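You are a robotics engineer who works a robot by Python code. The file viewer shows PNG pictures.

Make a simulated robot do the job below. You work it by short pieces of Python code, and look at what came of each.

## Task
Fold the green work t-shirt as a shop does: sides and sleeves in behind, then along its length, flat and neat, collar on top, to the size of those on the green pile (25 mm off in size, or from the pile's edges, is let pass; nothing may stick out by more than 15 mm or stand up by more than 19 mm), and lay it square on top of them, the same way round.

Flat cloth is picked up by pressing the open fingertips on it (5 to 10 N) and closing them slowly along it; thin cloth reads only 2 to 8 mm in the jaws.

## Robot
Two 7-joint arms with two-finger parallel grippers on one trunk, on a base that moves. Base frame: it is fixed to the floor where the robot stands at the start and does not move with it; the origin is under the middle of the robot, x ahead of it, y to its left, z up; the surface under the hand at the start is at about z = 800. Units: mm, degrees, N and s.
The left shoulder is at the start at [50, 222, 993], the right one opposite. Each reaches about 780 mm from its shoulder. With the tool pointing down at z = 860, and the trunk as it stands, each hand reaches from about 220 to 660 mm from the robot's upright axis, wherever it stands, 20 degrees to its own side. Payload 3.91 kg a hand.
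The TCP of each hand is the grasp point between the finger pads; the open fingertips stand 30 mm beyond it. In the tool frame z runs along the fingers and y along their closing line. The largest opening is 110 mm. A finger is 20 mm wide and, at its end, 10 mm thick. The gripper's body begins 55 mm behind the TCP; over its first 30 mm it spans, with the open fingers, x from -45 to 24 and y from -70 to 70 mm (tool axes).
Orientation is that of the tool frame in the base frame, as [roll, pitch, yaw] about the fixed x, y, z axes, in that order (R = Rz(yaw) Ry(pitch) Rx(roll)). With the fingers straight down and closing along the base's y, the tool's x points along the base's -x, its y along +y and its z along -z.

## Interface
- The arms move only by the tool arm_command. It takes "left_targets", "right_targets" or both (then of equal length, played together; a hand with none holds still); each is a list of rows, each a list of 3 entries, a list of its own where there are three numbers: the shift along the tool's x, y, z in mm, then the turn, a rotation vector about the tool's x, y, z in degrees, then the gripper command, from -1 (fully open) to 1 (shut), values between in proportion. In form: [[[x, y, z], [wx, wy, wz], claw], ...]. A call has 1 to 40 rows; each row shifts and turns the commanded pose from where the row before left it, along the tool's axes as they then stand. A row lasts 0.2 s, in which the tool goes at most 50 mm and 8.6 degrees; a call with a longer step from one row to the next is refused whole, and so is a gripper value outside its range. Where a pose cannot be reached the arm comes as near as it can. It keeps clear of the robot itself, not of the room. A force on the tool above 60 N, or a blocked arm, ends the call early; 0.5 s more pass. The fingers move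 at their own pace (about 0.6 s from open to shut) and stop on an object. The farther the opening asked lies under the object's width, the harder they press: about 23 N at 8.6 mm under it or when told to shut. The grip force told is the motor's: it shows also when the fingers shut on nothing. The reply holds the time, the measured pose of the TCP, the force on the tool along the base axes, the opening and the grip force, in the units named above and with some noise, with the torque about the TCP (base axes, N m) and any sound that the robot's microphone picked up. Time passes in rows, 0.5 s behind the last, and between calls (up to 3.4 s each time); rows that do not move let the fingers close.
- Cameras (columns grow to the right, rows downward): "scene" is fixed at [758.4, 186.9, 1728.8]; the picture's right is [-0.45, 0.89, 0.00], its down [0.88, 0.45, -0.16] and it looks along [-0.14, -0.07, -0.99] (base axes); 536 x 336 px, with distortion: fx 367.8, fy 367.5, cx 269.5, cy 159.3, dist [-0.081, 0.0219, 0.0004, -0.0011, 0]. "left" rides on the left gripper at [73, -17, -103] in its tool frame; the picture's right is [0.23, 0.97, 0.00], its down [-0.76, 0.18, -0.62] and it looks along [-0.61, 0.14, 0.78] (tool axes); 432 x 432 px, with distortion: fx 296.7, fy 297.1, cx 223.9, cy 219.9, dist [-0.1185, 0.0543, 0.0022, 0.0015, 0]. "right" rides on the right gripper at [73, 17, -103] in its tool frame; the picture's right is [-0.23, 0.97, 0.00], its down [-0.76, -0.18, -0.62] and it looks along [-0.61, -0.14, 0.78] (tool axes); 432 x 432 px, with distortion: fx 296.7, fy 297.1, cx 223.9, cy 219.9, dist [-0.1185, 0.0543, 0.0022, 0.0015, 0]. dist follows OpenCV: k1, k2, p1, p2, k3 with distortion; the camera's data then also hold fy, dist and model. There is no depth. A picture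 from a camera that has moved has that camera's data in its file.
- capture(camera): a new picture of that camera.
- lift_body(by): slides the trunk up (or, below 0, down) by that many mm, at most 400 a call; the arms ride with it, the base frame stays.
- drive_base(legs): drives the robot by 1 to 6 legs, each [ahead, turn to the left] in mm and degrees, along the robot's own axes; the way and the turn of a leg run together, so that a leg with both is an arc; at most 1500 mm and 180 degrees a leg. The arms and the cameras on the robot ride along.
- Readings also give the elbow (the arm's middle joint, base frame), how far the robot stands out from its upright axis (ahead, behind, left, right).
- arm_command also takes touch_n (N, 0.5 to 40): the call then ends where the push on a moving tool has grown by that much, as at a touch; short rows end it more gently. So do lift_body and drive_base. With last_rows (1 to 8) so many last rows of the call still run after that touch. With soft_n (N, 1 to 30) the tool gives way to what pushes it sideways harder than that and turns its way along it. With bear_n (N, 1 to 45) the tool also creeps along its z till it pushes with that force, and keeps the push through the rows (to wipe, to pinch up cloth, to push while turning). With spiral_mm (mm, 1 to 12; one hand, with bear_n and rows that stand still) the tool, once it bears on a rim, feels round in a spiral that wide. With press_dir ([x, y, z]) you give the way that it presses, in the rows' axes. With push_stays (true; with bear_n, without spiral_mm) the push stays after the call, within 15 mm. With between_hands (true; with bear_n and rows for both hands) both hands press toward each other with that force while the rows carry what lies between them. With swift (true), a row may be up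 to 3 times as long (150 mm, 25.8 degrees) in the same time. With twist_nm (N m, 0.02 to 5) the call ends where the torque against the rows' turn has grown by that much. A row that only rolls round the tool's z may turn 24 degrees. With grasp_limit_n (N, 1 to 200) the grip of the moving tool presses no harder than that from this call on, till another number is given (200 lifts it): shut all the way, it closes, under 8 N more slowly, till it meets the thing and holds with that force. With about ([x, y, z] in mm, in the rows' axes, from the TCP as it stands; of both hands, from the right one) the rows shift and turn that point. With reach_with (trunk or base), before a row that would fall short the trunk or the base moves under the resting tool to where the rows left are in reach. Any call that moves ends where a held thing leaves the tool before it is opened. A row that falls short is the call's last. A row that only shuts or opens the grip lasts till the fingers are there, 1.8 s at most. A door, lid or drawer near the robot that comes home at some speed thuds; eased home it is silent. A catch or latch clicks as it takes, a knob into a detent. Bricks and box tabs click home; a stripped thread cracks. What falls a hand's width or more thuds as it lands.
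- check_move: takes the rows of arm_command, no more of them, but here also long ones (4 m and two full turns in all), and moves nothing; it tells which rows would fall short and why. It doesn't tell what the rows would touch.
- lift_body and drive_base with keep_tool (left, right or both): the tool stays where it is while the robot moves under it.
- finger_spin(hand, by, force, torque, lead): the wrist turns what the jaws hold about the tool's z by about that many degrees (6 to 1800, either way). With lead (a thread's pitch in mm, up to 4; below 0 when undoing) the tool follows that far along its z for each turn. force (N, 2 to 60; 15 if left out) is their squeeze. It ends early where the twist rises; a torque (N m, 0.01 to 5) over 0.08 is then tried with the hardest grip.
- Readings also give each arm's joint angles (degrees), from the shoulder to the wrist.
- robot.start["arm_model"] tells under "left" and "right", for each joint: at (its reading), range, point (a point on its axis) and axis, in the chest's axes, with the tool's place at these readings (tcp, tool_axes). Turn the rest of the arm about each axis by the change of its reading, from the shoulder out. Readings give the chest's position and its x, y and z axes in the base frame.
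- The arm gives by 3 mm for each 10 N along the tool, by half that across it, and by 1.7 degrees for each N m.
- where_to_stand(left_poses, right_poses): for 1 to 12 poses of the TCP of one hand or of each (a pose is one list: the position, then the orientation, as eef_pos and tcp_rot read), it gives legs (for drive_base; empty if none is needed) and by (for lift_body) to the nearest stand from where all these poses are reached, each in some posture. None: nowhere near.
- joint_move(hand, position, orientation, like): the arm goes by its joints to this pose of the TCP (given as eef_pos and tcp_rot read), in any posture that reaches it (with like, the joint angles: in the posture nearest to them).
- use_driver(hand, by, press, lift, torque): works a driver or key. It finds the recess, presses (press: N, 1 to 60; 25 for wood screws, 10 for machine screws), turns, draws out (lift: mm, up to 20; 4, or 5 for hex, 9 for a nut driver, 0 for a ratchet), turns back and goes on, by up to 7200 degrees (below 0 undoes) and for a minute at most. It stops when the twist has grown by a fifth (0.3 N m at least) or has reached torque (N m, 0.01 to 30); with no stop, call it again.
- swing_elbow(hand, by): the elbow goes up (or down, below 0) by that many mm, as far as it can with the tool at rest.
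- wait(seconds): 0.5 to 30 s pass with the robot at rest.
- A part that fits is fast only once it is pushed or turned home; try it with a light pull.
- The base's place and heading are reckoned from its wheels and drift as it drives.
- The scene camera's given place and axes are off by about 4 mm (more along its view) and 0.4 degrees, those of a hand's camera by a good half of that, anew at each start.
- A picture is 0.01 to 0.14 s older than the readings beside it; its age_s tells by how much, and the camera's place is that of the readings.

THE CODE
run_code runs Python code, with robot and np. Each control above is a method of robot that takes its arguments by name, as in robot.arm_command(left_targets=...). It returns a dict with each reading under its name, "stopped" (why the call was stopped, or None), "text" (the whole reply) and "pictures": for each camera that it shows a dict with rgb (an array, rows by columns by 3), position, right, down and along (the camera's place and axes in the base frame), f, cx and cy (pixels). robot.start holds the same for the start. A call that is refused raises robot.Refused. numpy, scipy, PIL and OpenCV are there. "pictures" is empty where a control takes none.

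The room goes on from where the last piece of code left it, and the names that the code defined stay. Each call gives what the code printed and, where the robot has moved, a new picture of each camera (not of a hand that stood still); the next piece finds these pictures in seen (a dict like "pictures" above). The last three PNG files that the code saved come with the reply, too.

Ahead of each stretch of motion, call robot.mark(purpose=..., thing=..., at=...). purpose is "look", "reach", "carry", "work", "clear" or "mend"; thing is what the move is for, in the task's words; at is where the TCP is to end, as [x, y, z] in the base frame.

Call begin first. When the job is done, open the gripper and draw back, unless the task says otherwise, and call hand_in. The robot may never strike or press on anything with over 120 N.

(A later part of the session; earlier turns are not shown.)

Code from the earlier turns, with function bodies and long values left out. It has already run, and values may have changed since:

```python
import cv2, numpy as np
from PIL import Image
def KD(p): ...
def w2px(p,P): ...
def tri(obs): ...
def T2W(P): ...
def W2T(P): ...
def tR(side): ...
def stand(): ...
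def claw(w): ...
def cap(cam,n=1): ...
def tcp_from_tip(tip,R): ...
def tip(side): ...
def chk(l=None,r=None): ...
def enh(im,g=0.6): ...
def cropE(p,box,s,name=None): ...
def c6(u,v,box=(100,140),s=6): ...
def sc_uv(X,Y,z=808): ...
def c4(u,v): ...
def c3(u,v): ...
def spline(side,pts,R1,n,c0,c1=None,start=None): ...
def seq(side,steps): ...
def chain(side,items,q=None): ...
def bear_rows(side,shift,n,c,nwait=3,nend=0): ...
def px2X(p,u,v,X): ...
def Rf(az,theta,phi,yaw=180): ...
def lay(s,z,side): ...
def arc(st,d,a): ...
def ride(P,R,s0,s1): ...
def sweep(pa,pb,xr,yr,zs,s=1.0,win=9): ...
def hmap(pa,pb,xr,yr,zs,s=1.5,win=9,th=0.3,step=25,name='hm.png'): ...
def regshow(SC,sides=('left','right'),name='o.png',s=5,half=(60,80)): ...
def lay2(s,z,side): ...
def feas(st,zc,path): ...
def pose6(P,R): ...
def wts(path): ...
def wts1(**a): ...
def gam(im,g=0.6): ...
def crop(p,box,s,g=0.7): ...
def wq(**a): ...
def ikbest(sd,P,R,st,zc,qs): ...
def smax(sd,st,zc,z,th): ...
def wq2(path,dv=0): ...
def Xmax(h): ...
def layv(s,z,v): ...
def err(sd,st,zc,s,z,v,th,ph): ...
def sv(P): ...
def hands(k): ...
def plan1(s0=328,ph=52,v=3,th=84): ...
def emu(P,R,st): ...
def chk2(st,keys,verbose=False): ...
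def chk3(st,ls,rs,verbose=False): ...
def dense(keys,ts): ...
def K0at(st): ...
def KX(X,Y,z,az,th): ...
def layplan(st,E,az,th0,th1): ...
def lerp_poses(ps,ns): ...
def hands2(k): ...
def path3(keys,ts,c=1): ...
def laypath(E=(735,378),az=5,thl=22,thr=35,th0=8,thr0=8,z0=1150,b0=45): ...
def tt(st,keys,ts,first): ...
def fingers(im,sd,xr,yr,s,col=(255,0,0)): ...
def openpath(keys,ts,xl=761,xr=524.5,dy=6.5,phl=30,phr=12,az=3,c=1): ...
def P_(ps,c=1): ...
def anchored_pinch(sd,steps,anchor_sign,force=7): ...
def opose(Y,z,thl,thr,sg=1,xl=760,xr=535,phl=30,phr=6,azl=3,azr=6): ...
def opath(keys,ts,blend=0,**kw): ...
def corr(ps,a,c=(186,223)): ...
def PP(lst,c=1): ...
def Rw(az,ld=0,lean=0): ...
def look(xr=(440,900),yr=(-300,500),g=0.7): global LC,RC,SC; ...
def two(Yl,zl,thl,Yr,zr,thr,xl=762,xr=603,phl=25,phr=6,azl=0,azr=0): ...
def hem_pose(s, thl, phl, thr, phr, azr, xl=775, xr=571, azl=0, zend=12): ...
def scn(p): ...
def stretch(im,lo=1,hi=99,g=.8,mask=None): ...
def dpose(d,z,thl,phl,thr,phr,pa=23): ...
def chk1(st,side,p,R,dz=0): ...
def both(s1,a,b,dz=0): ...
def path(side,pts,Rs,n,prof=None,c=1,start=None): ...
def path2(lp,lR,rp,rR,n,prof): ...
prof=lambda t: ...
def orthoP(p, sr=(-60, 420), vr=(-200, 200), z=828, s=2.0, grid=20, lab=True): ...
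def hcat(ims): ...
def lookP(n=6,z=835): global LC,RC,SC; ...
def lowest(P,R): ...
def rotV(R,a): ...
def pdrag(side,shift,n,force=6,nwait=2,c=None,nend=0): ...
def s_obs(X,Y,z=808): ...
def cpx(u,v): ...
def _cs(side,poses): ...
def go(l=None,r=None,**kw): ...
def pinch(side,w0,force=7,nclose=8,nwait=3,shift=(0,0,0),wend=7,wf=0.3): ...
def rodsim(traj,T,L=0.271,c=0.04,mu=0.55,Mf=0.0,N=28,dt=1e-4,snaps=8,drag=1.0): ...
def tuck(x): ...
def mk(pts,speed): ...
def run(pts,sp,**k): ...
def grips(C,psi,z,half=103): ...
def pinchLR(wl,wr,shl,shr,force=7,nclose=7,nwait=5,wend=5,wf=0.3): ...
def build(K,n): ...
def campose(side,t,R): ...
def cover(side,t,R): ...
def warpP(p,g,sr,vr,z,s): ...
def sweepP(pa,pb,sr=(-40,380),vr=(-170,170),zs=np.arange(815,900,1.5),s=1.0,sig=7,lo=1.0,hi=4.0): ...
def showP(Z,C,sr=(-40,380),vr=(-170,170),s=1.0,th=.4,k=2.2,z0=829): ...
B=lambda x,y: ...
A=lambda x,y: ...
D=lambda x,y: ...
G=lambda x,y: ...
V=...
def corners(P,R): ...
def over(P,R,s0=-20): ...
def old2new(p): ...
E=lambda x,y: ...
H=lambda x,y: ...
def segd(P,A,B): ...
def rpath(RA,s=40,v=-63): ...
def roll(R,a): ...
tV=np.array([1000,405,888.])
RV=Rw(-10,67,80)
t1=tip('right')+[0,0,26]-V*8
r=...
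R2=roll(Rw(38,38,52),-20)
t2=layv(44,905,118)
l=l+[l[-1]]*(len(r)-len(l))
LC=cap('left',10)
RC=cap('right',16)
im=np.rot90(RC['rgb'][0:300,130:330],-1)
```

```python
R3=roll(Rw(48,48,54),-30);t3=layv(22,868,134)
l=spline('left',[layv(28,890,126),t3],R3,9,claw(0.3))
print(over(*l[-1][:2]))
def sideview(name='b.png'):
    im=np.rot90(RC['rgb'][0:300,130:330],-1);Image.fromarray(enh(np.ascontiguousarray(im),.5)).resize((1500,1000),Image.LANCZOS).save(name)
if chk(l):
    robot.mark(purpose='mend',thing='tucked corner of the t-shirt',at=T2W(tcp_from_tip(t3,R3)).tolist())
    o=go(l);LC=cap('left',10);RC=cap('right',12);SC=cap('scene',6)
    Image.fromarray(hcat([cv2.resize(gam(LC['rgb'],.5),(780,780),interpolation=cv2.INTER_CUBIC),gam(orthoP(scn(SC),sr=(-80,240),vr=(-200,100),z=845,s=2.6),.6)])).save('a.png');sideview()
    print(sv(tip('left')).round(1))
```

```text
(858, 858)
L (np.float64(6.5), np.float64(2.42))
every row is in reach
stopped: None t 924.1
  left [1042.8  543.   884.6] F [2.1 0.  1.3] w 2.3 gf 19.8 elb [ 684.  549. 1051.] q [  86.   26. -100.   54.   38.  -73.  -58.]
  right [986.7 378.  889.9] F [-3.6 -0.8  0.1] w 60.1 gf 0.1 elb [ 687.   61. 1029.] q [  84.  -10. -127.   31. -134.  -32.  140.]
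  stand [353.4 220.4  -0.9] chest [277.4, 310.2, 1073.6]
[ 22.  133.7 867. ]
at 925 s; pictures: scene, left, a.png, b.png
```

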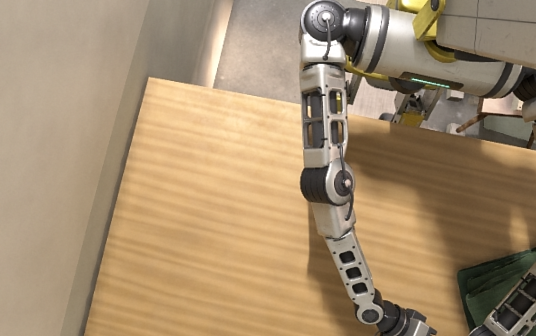

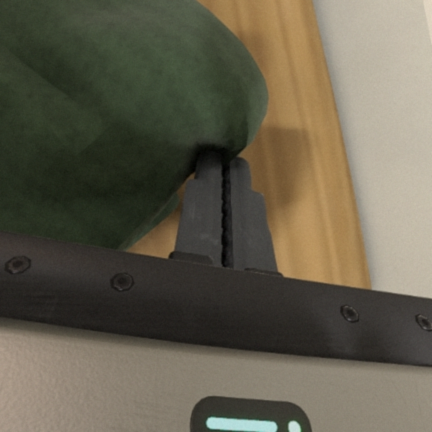

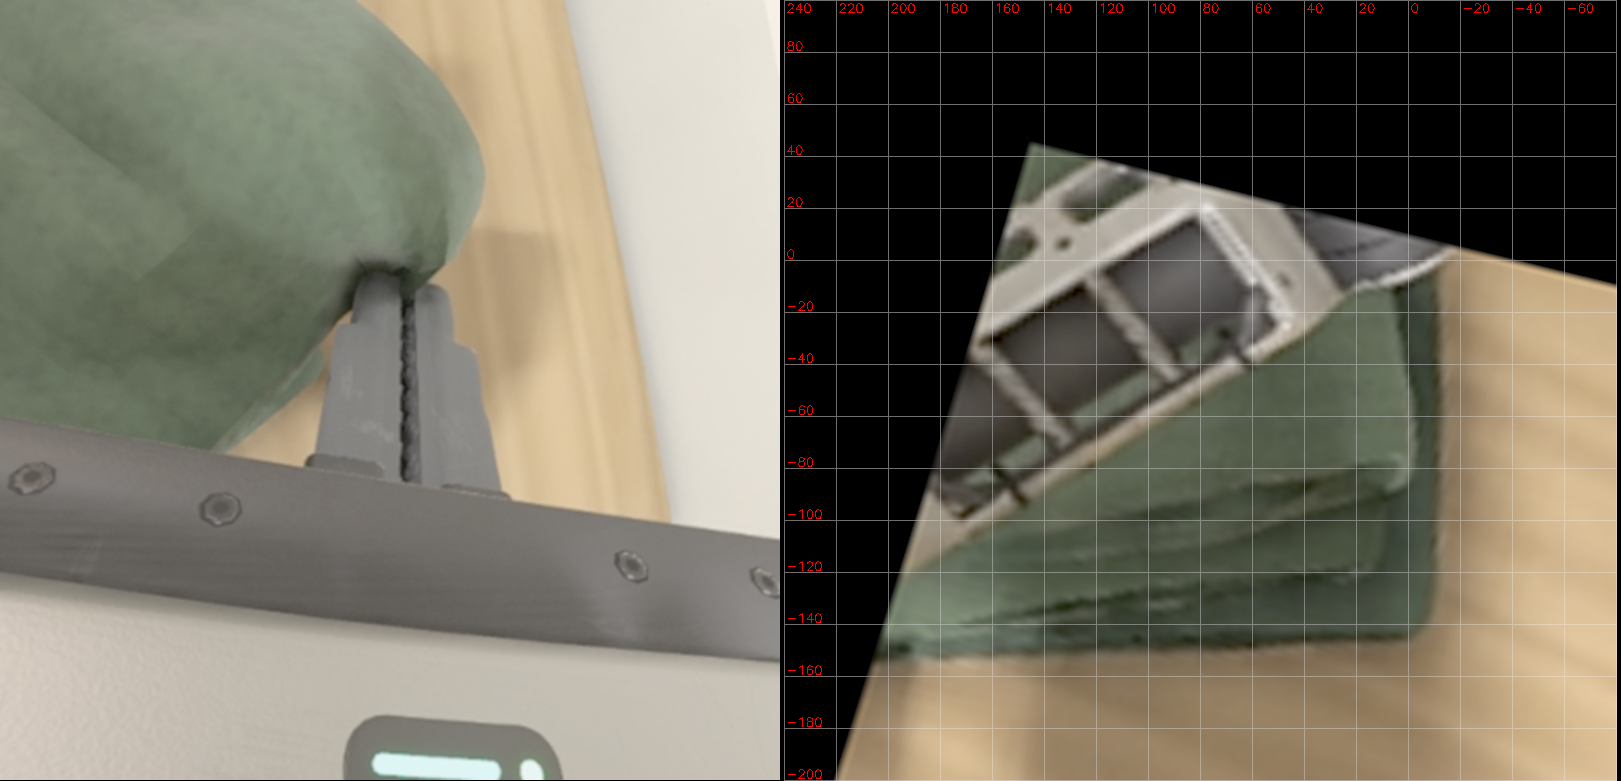

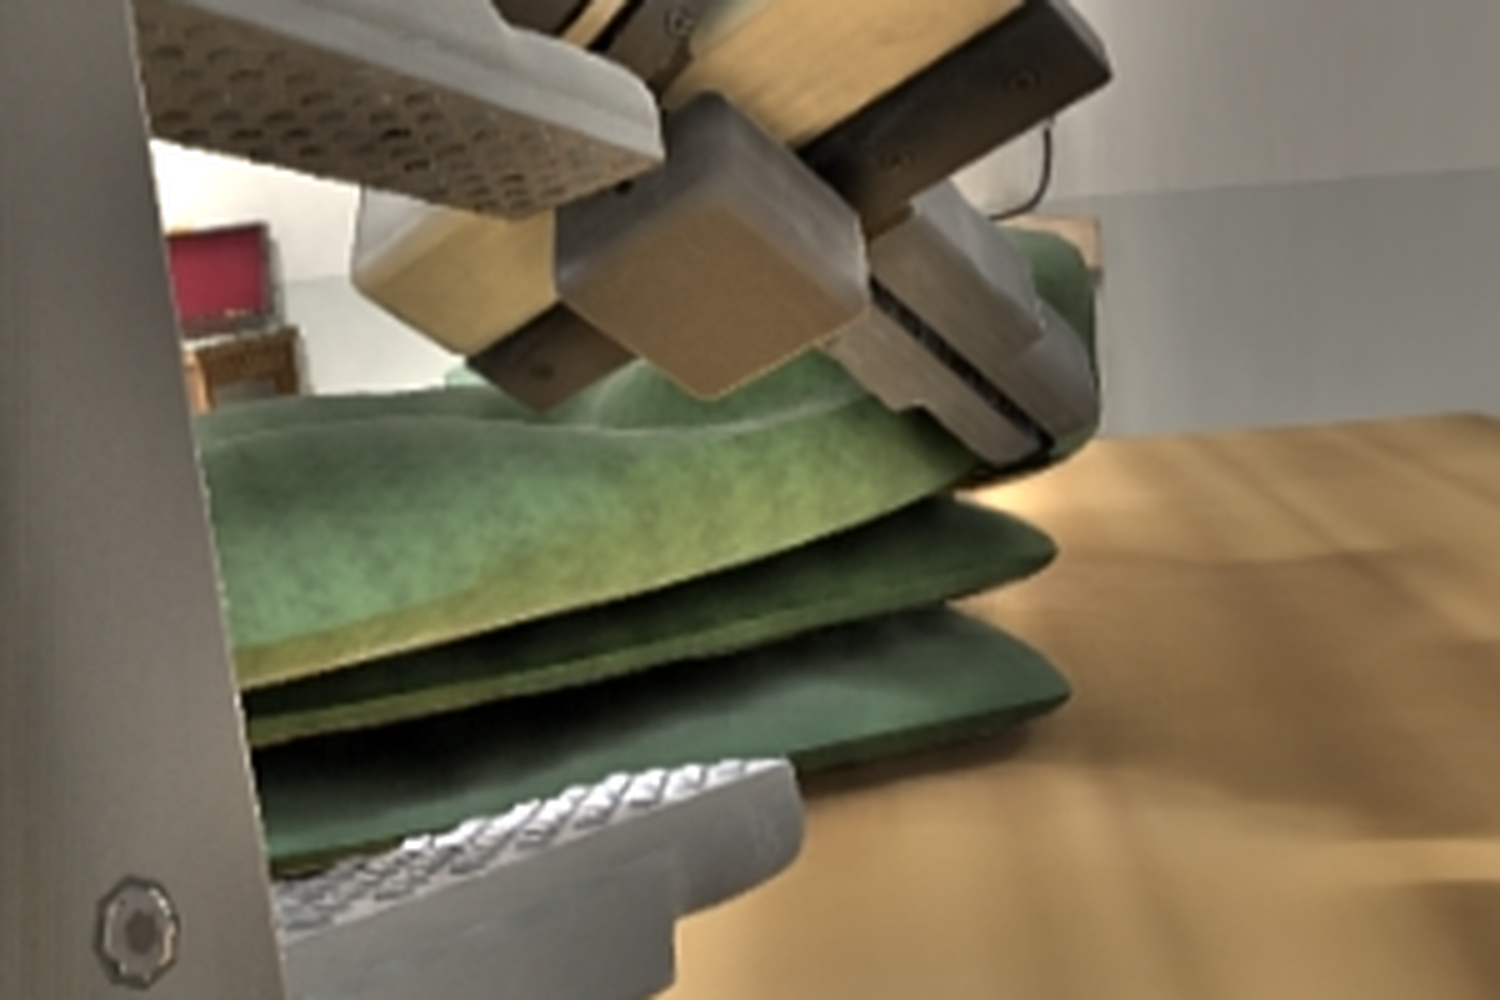

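```python
R4=roll(Rw(36,36,62),-20);t4=layv(58,950,96)
l=spline('left',[layv(32,912,120),t4],R4,10,claw(0.3))
if chk(l):
    o=go(l);LC=cap('left',10);RC=cap('right',20);SC=cap('scene',6);RC5=RC;LC15=LC
    Image.fromarray(hcat([cv2.resize(gam(LC['rgb'],.5),(780,780),interpolation=cv2.INTER_CUBIC),gam(orthoP(scn(SC),sr=(-80,240),vr=(-200,100),z=845,s=2.6),.6)])).save('a.png')
    im=np.rot90(RC['rgb'][60:260,130:290],-1);Image.fromarray(gam(np.ascontiguousarray(im),.4)).resize((1400,1120),Image.LANCZOS).save('b.png')
    print(sv(tip('left')).round(1))
```

```text
L (np.float64(11.8), np.float64(2.47))
every row is in reach
stopped: None t 931.0
  left [989.  564.3 964.8] F [ 2.2  0.6 -0.7] w 2.3 gf 19.7 elb [ 628.  640. 1096.] q [  98.   46. -105.   88.   32.  -75.  -68.]
  right [986.9 377.9 889.9] F [-3.5 -1.3 -1.2] w 60.1 gf 0.1 elb [ 688.   59. 1028.] q [  84.  -10. -127.   31. -133.  -32.  140.]
  stand [353.5 220.3  -0.9] chest [277.5, 310.1, 1071.2]
[ 58.2  96.3 950.7]
at 931 s; pictures: scene, left, a.png, b.png
```

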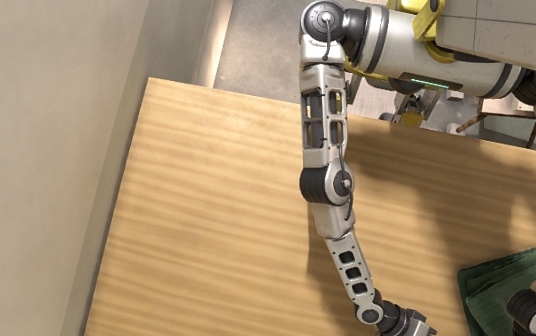

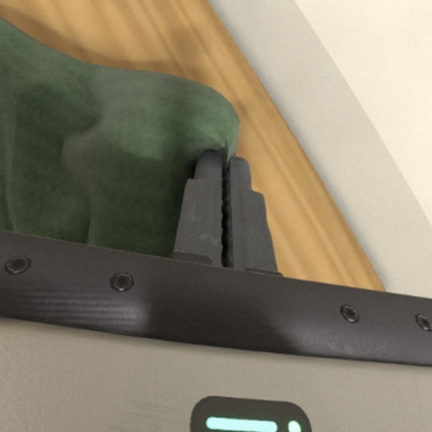

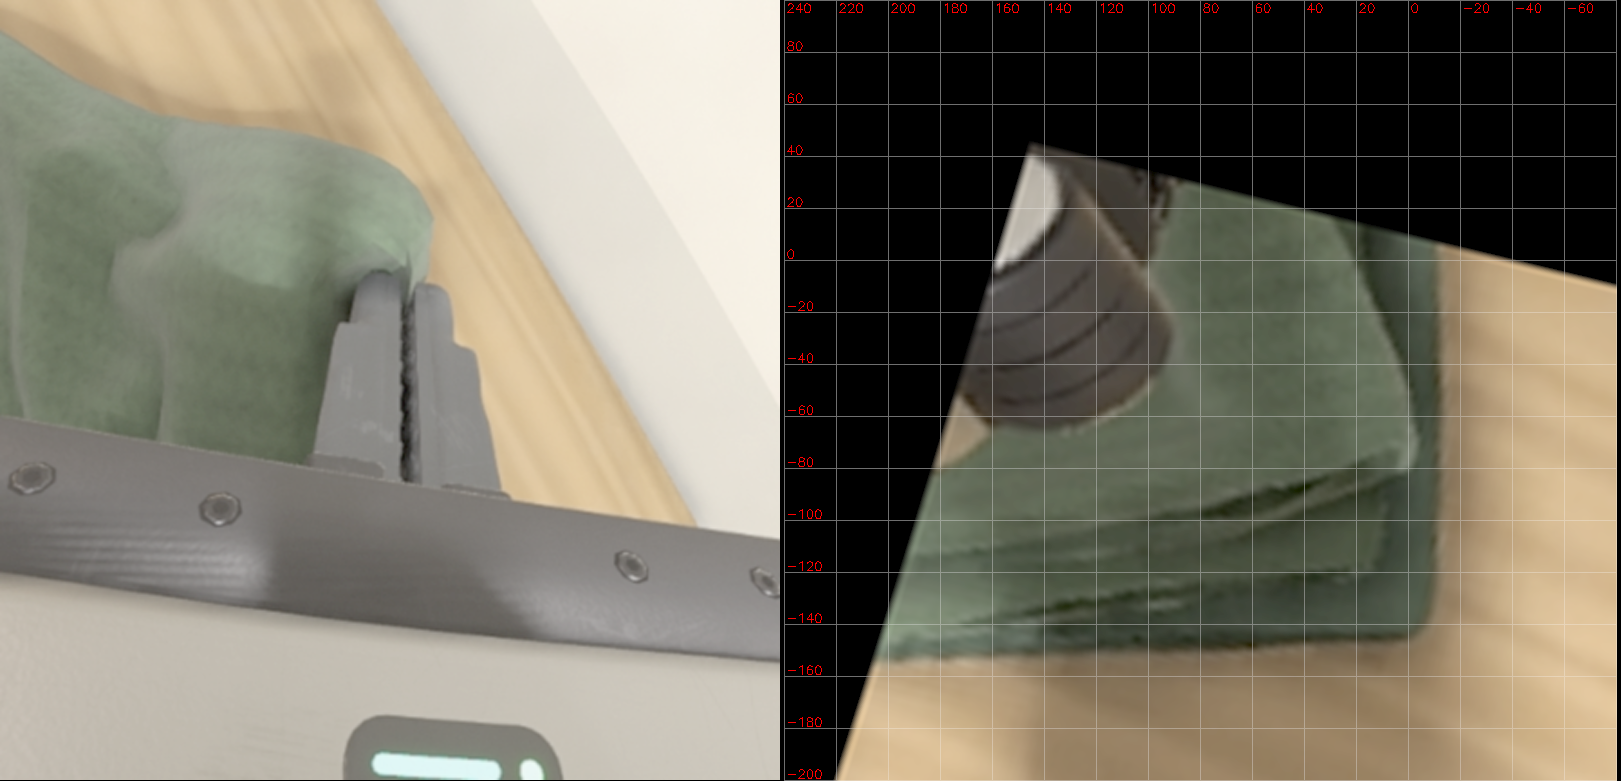

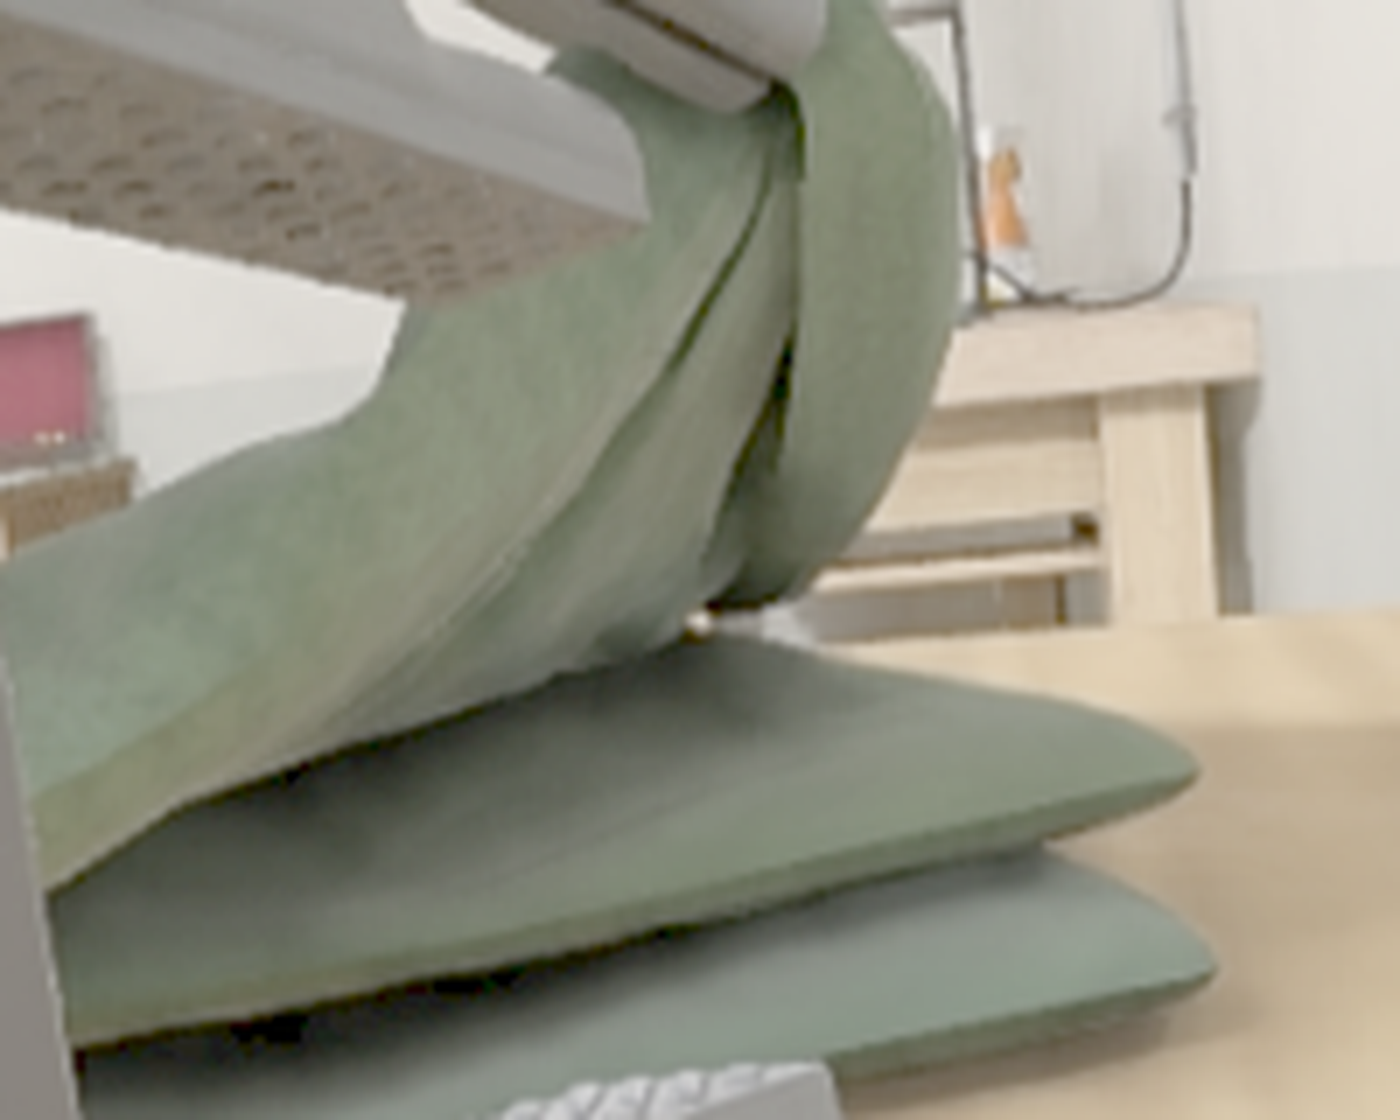

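```python
PTS={'grip':(58,96),'b2':(200,140),'f0':(30,0),'fn':(5,-80)}
tV=layv(-88,895,-78);RV=Rw(-18,54,78)
cover('right',tV,RV)
r=spline('right',[tV],RV,6,claw(60),claw(70))
print([over(p,R) for p,R,c in r])
if chk(None,r):
    o=go(None,r);RC=cap('right',20);RC6=RC
    def crop(p,P,h=90,w=110,k=4.2):
        u,v=w2px(p,T2W(P)[None])[0];u,v=int(u),int(v);im=np.pad(p['rgb'],((150,150),(150,150),(0,0)))[v+150-w:v+150+w,u+150-h:u+150+h]
        return cv2.resize(gam(np.ascontiguousarray(np.rot90(im,-1)),.4),None,fx=k,fy=k,interpolation=cv2.INTER_LANCZOS4)
    Image.fromarray(hcat([crop(p,layv(58,895,80)) for p in(RC5,RC6)])).save('a.png')
    print(sv(W2T(RC['position'])).round())
```

```text
right cam [-217. -150.  929.] {'grip': (223, 103), 'b2': (205, 141), 'f0': (241, 159), 'fn': (263, 227)}
[(None, 825), (None, 827), (None, 829), (None, 831), (None, 833), (None, 834)]
R (np.float64(19.8), np.float64(2.62))
every row is in reach
stopped: None t 932.7
  left [989.2 564.1 964.5] F [ 2.   0.8 -0.7] w 2.3 gf 19.7 elb [ 628.  640. 1096.] q [  98.   46. -105.   88.   32.  -75.  -68.]
  right [890.8 352.8 900.6] F [-2.5 -0.4  0.6] w 70.2 gf 0.1 elb [641. -48. 902.] q [  54.   12.  -67.   87. -151.   24.   96.]
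  stand [353.5 220.3  -0.9] chest [277.6, 310.2, 1071.2]
[-218. -150.  928.]
at 933 s; pictures: scene, right, a.png
```

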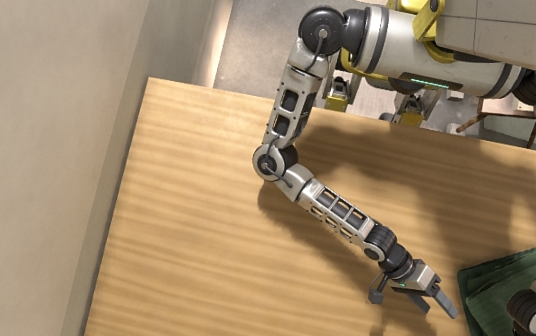

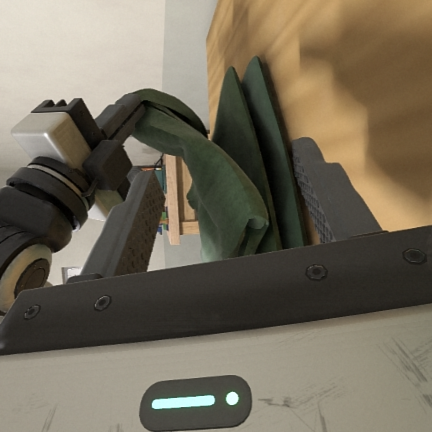

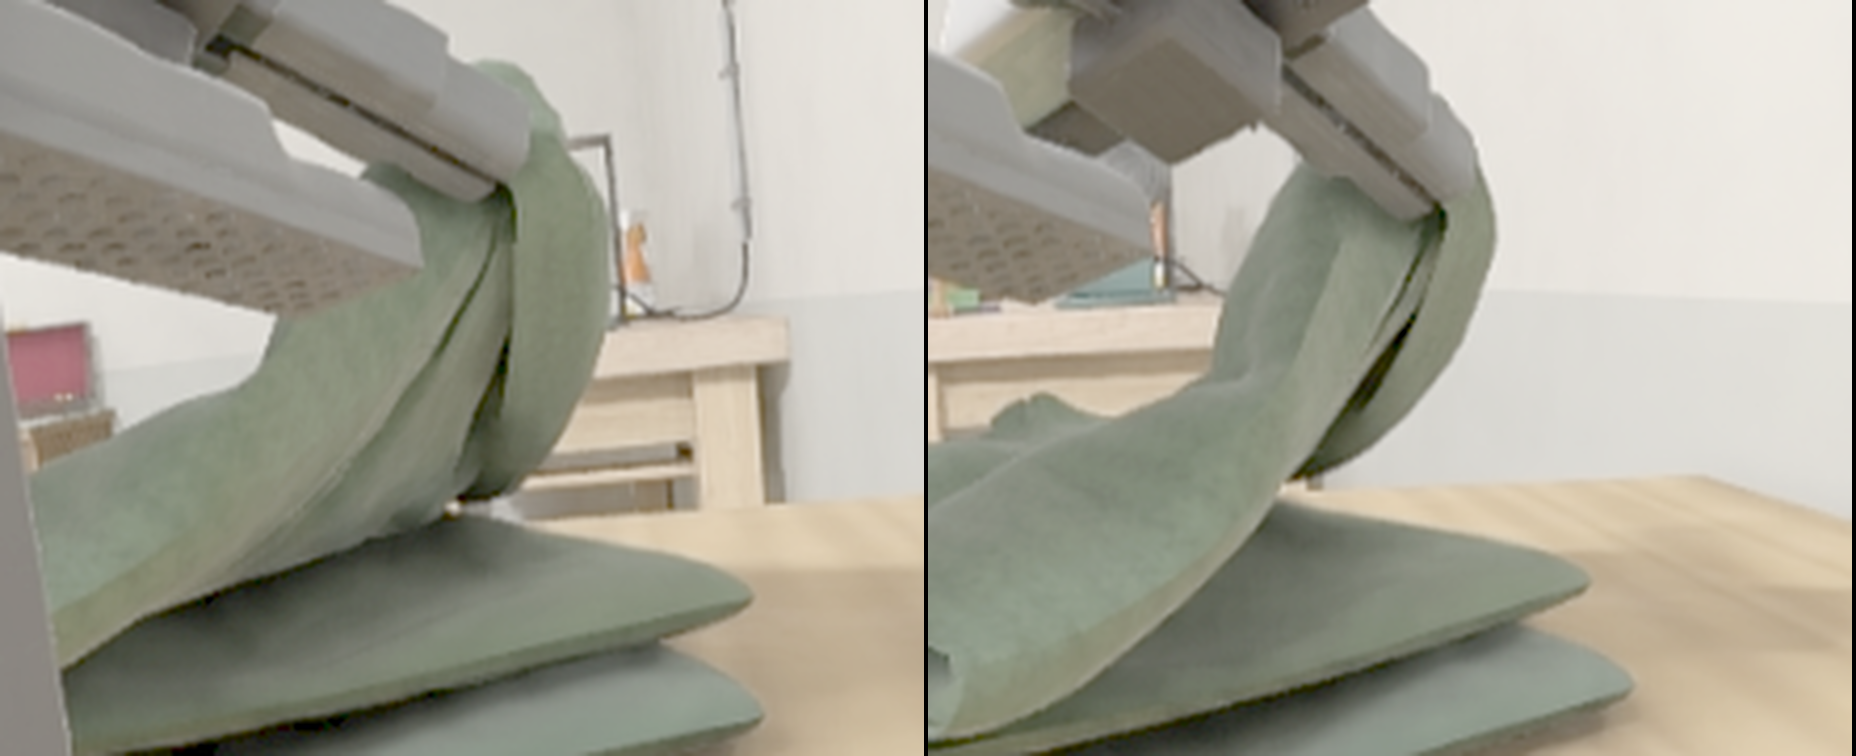

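```python
def uncrop(p,P,x,y,h=90,w=110,k=4.2):
    u,v=w2px(p,T2W(P)[None])[0];u,v=int(u),int(v)
    xx=(x+.5)/k-.5;yy=(y+.5)/k-.5
    return (p,u-h+yy,v-w+(2*w-1-xx))
Pc=layv(58,895,80);A=lambda x,y:uncrop(RC5,Pc,x,y);B=lambda x,y:uncrop(RC6,Pc,x-928,y)
for nm,o in {'grip':[A(505,185),B(1440,207)],'slit top':[A(509,330),B(1415,318)],'slit mid':[A(497,390),B(1375,380)],'bottom':[A(485,497),B(1312,475)],'outer':[A(610,240),B(1497,235)],'outer2':[A(570,410),B(1420,395)],'pile corner':[A(752,595),B(1588,579)],'low corner':[A(762,715),B(1633,685)],'pile ridge':[A(490,518),B(1290,503)]}.items():
    P,e=tri(o);print(nm,sv(W2T(P)).round(),np.round(e,1))
im=np.rot90(RC6['rgb'][30:280,130:330],-1);Image.fromarray(gam(np.ascontiguousarray(im),.45)).resize((1500,1200),Image.LANCZOS).save('a.png')
```

```text
grip [ 54.  96. 942.] [0. 0.]
slit top [ 69.  99. 909.] [2.7 2.7]
slit mid [ 90. 102. 891.] [1.2 1.2]
bottom [135. 112. 855.] [1. 1.]
outer [ 69. 130. 930.] [3.7 3.7]
outer2 [ 98. 127. 883.] [2. 2.]
pile corner [ 51. 153. 831.] [0. 0.]
low corner [ 15. 132. 811.] [0.2 0.2]
pile ridge [164. 123. 842.] [0.8 0.8]
at 933 s; pictures: a.png
```

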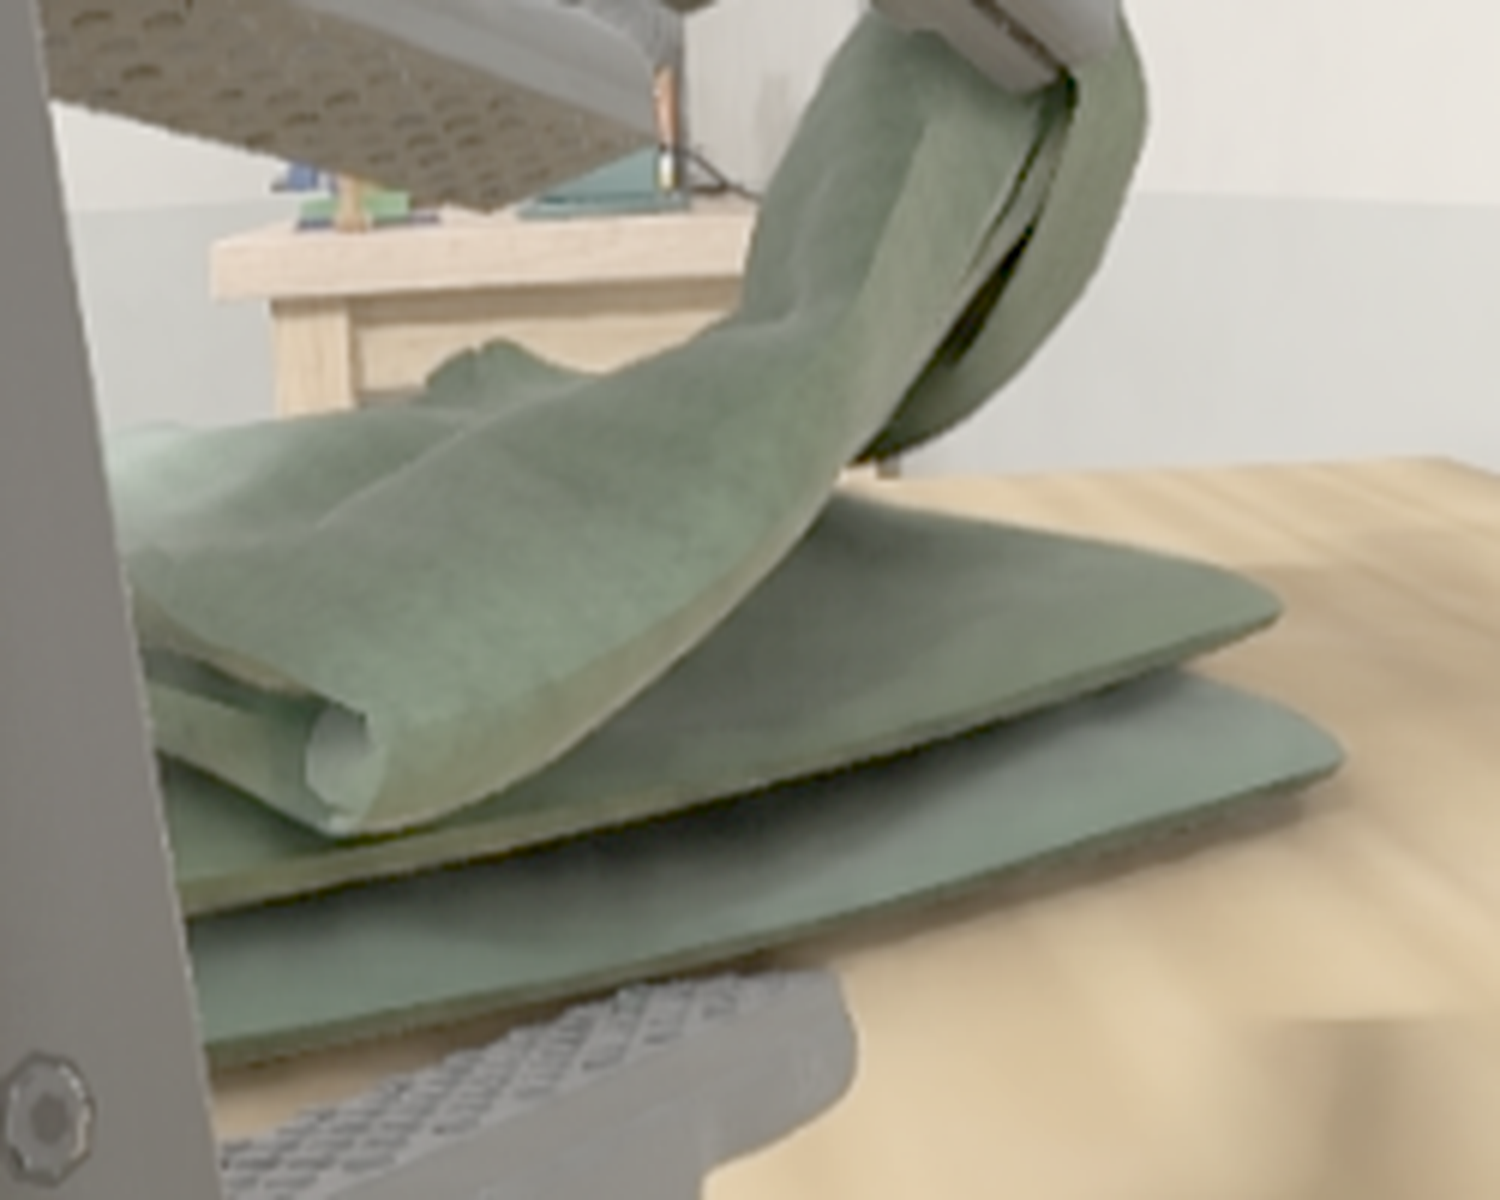

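```python
R5=roll(Rw(42,42,58),-22);t5=layv(20,856,146)
l=spline('left',[layv(34,922,132),layv(20,884,152),t5],R5,13,claw(0.3))
print(over(*l[-1][:2]))
if chk(l):
    robot.mark(purpose='mend',thing='far fold corner of the t-shirt',at=T2W(tcp_from_tip(t5,R5)).tolist())
    o=go(l);LC=cap('left',10);RC=cap('right',12);SC=cap('scene',6)
    Image.fromarray(hcat([cv2.resize(gam(LC['rgb'],.5),(780,780),interpolation=cv2.INTER_CUBIC),gam(orthoP(scn(SC),sr=(-80,240),vr=(-200,100),z=845,s=2.6),.6)])).save('a.png')
    im=np.rot90(RC['rgb'][0:280,130:330],-1);Image.fromarray(gam(np.ascontiguousarray(im),.45)).resize((1400,1000),Image.LANCZOS).save('b.png')
    print(sv(tip('left')).round(1))
```

```text
(843, 843)
L (np.float64(12.3), np.float64(0.74))
every row is in reach
stopped: None t 935.6
  left [1052.9  547.7  872.4] F [ 1.7 -1.6  2.3] w 2.3 gf 19.8 elb [ 680.  558. 1044.] q [  85.   28. -103.   56.   34.  -67.  -65.]
  right [891.1 352.7 900.8] F [-3.7 -0.4 -0.2] w 70.2 gf 0.0 elb [641. -48. 903.] q [  54.   12.  -67.   87. -151.   24.   97.]
  stand [353.5 220.3  -0.9] chest [277.5, 310.1, 1071.2]
[ 20.3 146.8 856.5]
at 936 s; pictures: scene, left, a.png, b.png
```

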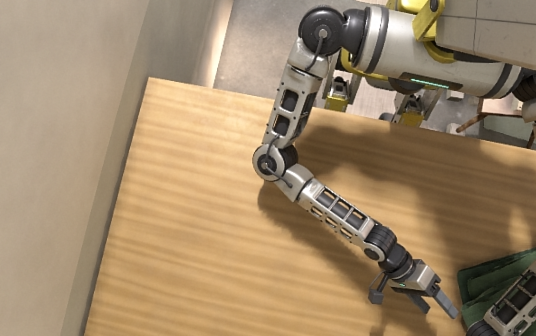

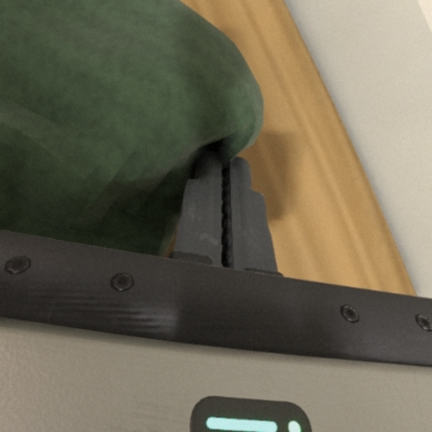

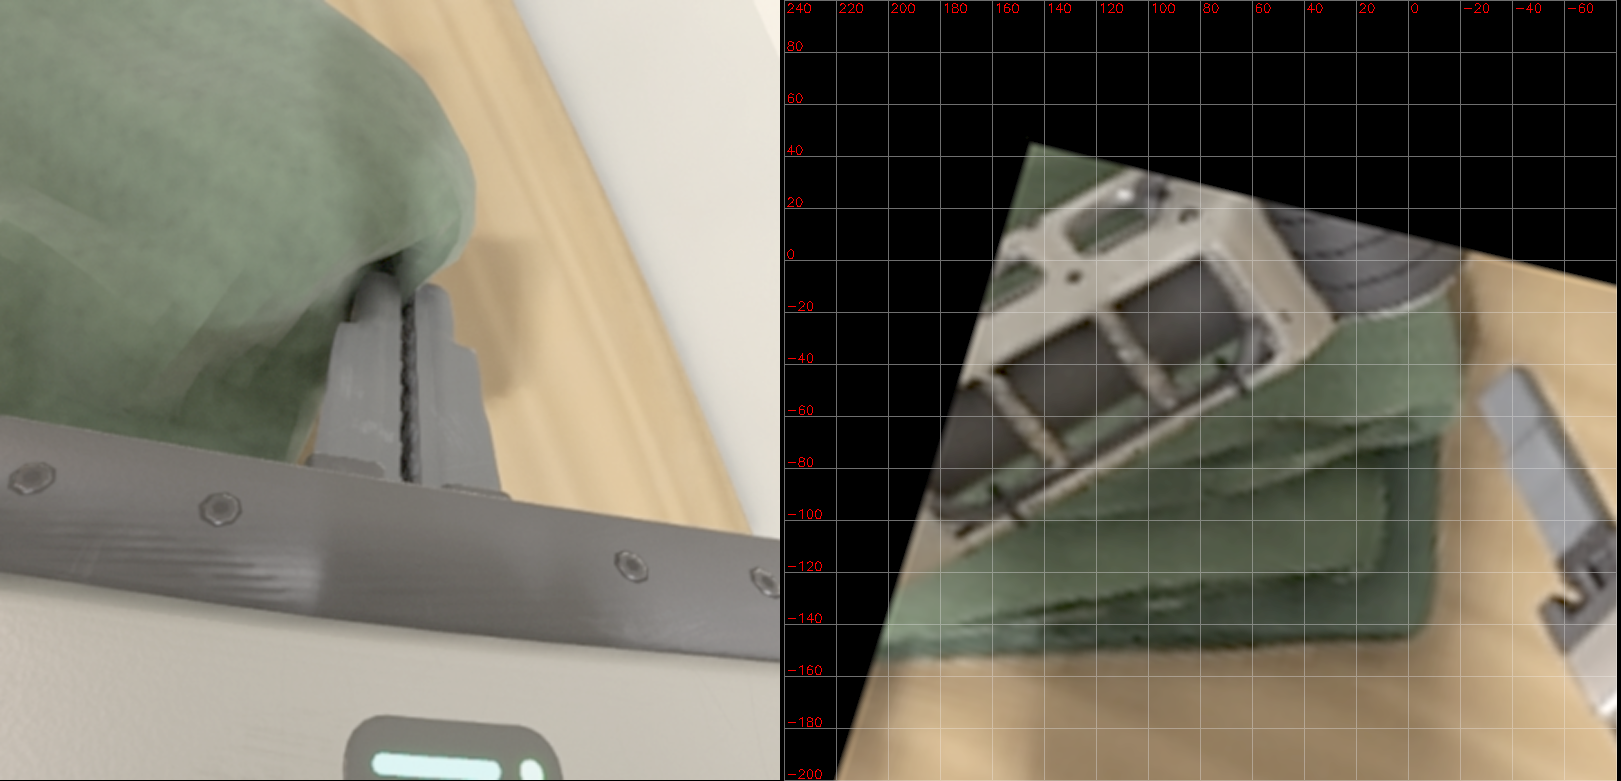

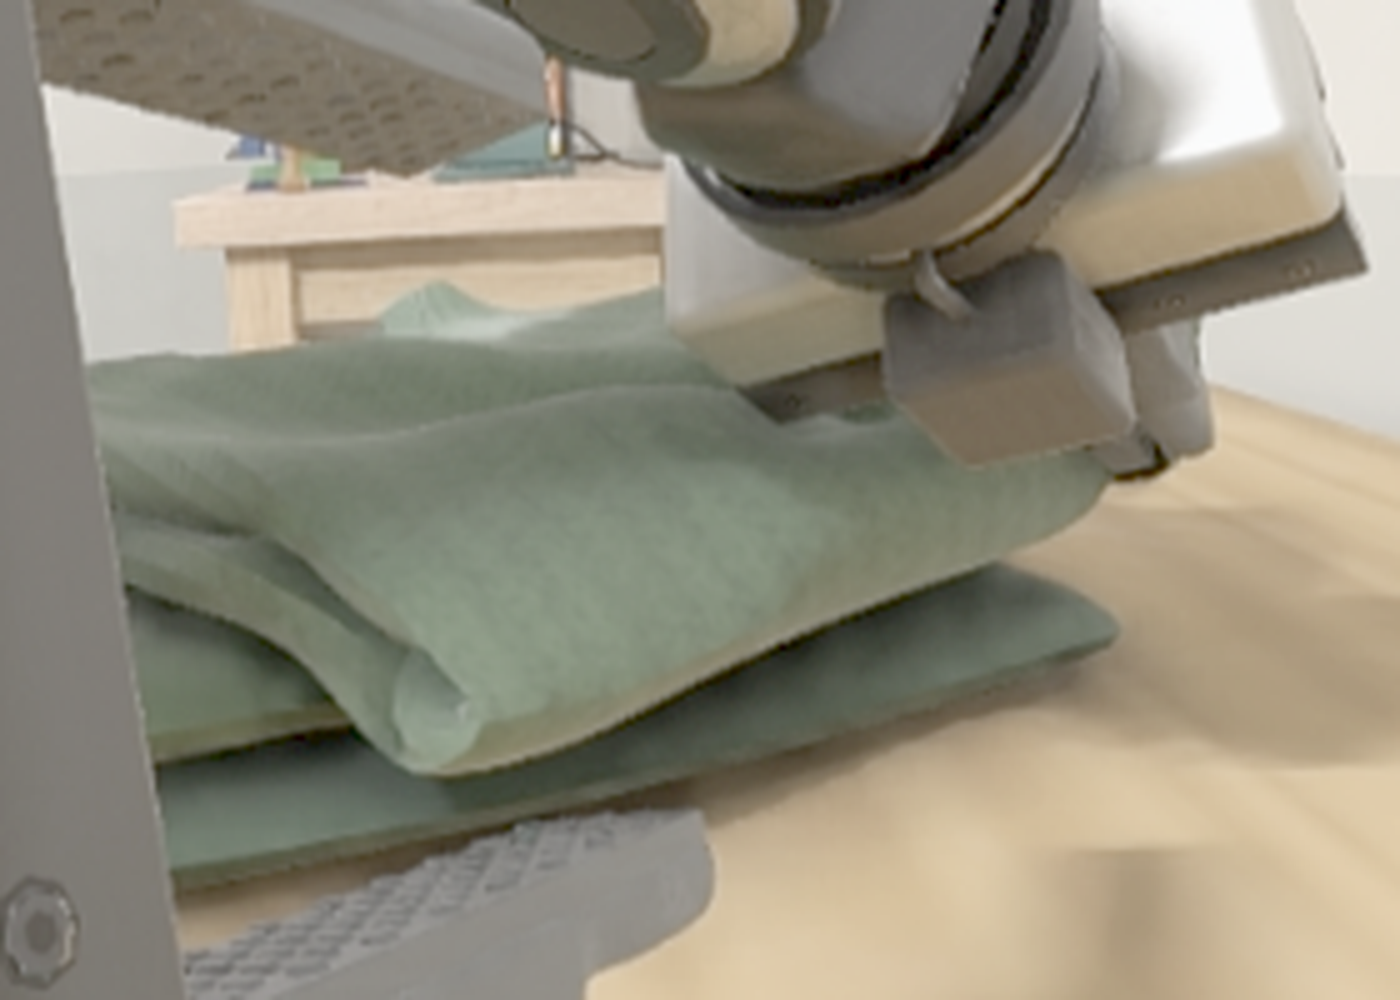

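```python
PTS={'fn':(0,-100),'ff':(40,180),'sn':(340,-150),'sf':(360,137),'mid':(190,0)}
tL=layv(200,1040,-75);RLv=Rw(24,24,44);cover('left',tL,RLv)
t1=tip('left')+[0,0,6];t2=t1-18*tR('left')[:,2]+[0,0,28]
l=seq('left',[(t1,tR('left'),2,24),(t2,tR('left'),3,30)])+spline('left',[layv(70,985,50),tL],RLv,11,claw(30),claw(104),start=(t2,tR('left')))
if chk(l):
    robot.mark(purpose='clear',thing='green work t-shirt',at=T2W(tcp_from_tip(tL,RLv)).tolist())
    o=go(l);LC=cap('left',12);RC=cap('right',12);SC=cap('scene',6);LC16=LC;RC7=RC
    Image.fromarray(hcat([gam(orthoP(LC,sr=(-60,420),vr=(-160,220),z=850,s=2.2,grid=20),.6),gam(orthoP(scn(SC),sr=(-80,240),vr=(-200,100),z=845,s=2.6),.6)])).save('a.png')
    im=np.rot90(RC['rgb'][0:280,130:330],-1);Image.fromarray(gam(np.ascontiguousarray(im),.45)).resize((1400,1000),Image.LANCZOS).save('b.png')
    print(sv(W2T(LC['position'])).round())
```

```text
left cam [ 216. -115. 1187.] {'fn': (349, 263), 'ff': (346, 57), 'sn': (60, 254), 'sf': (104, 21), 'mid': (217, 153)}
L (np.float64(34.5), np.float64(4.2))
every row is in reach
stopped: None t 939.4
  left [ 776.3  634.5 1060.9] F [ 3.4 -1.  -1.6] w 104.1 gf 0.0 elb [ 438.  738. 1088.] q [ 118.   88.  -92.  124.   68.  -88. -123.]
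  right [891.1 352.5 900.8] F [-3.7  1.  -0.2] w 70.2 gf 0.1 elb [641. -48. 904.] q [  54.   12.  -67.   86. -151.   23.   96.]
  stand [353.5 220.3  -0.9] chest [277.5, 310.1, 1073.5]
[ 216. -118. 1187.]
at 939 s; pictures: scene, left, a.png, b.png
```

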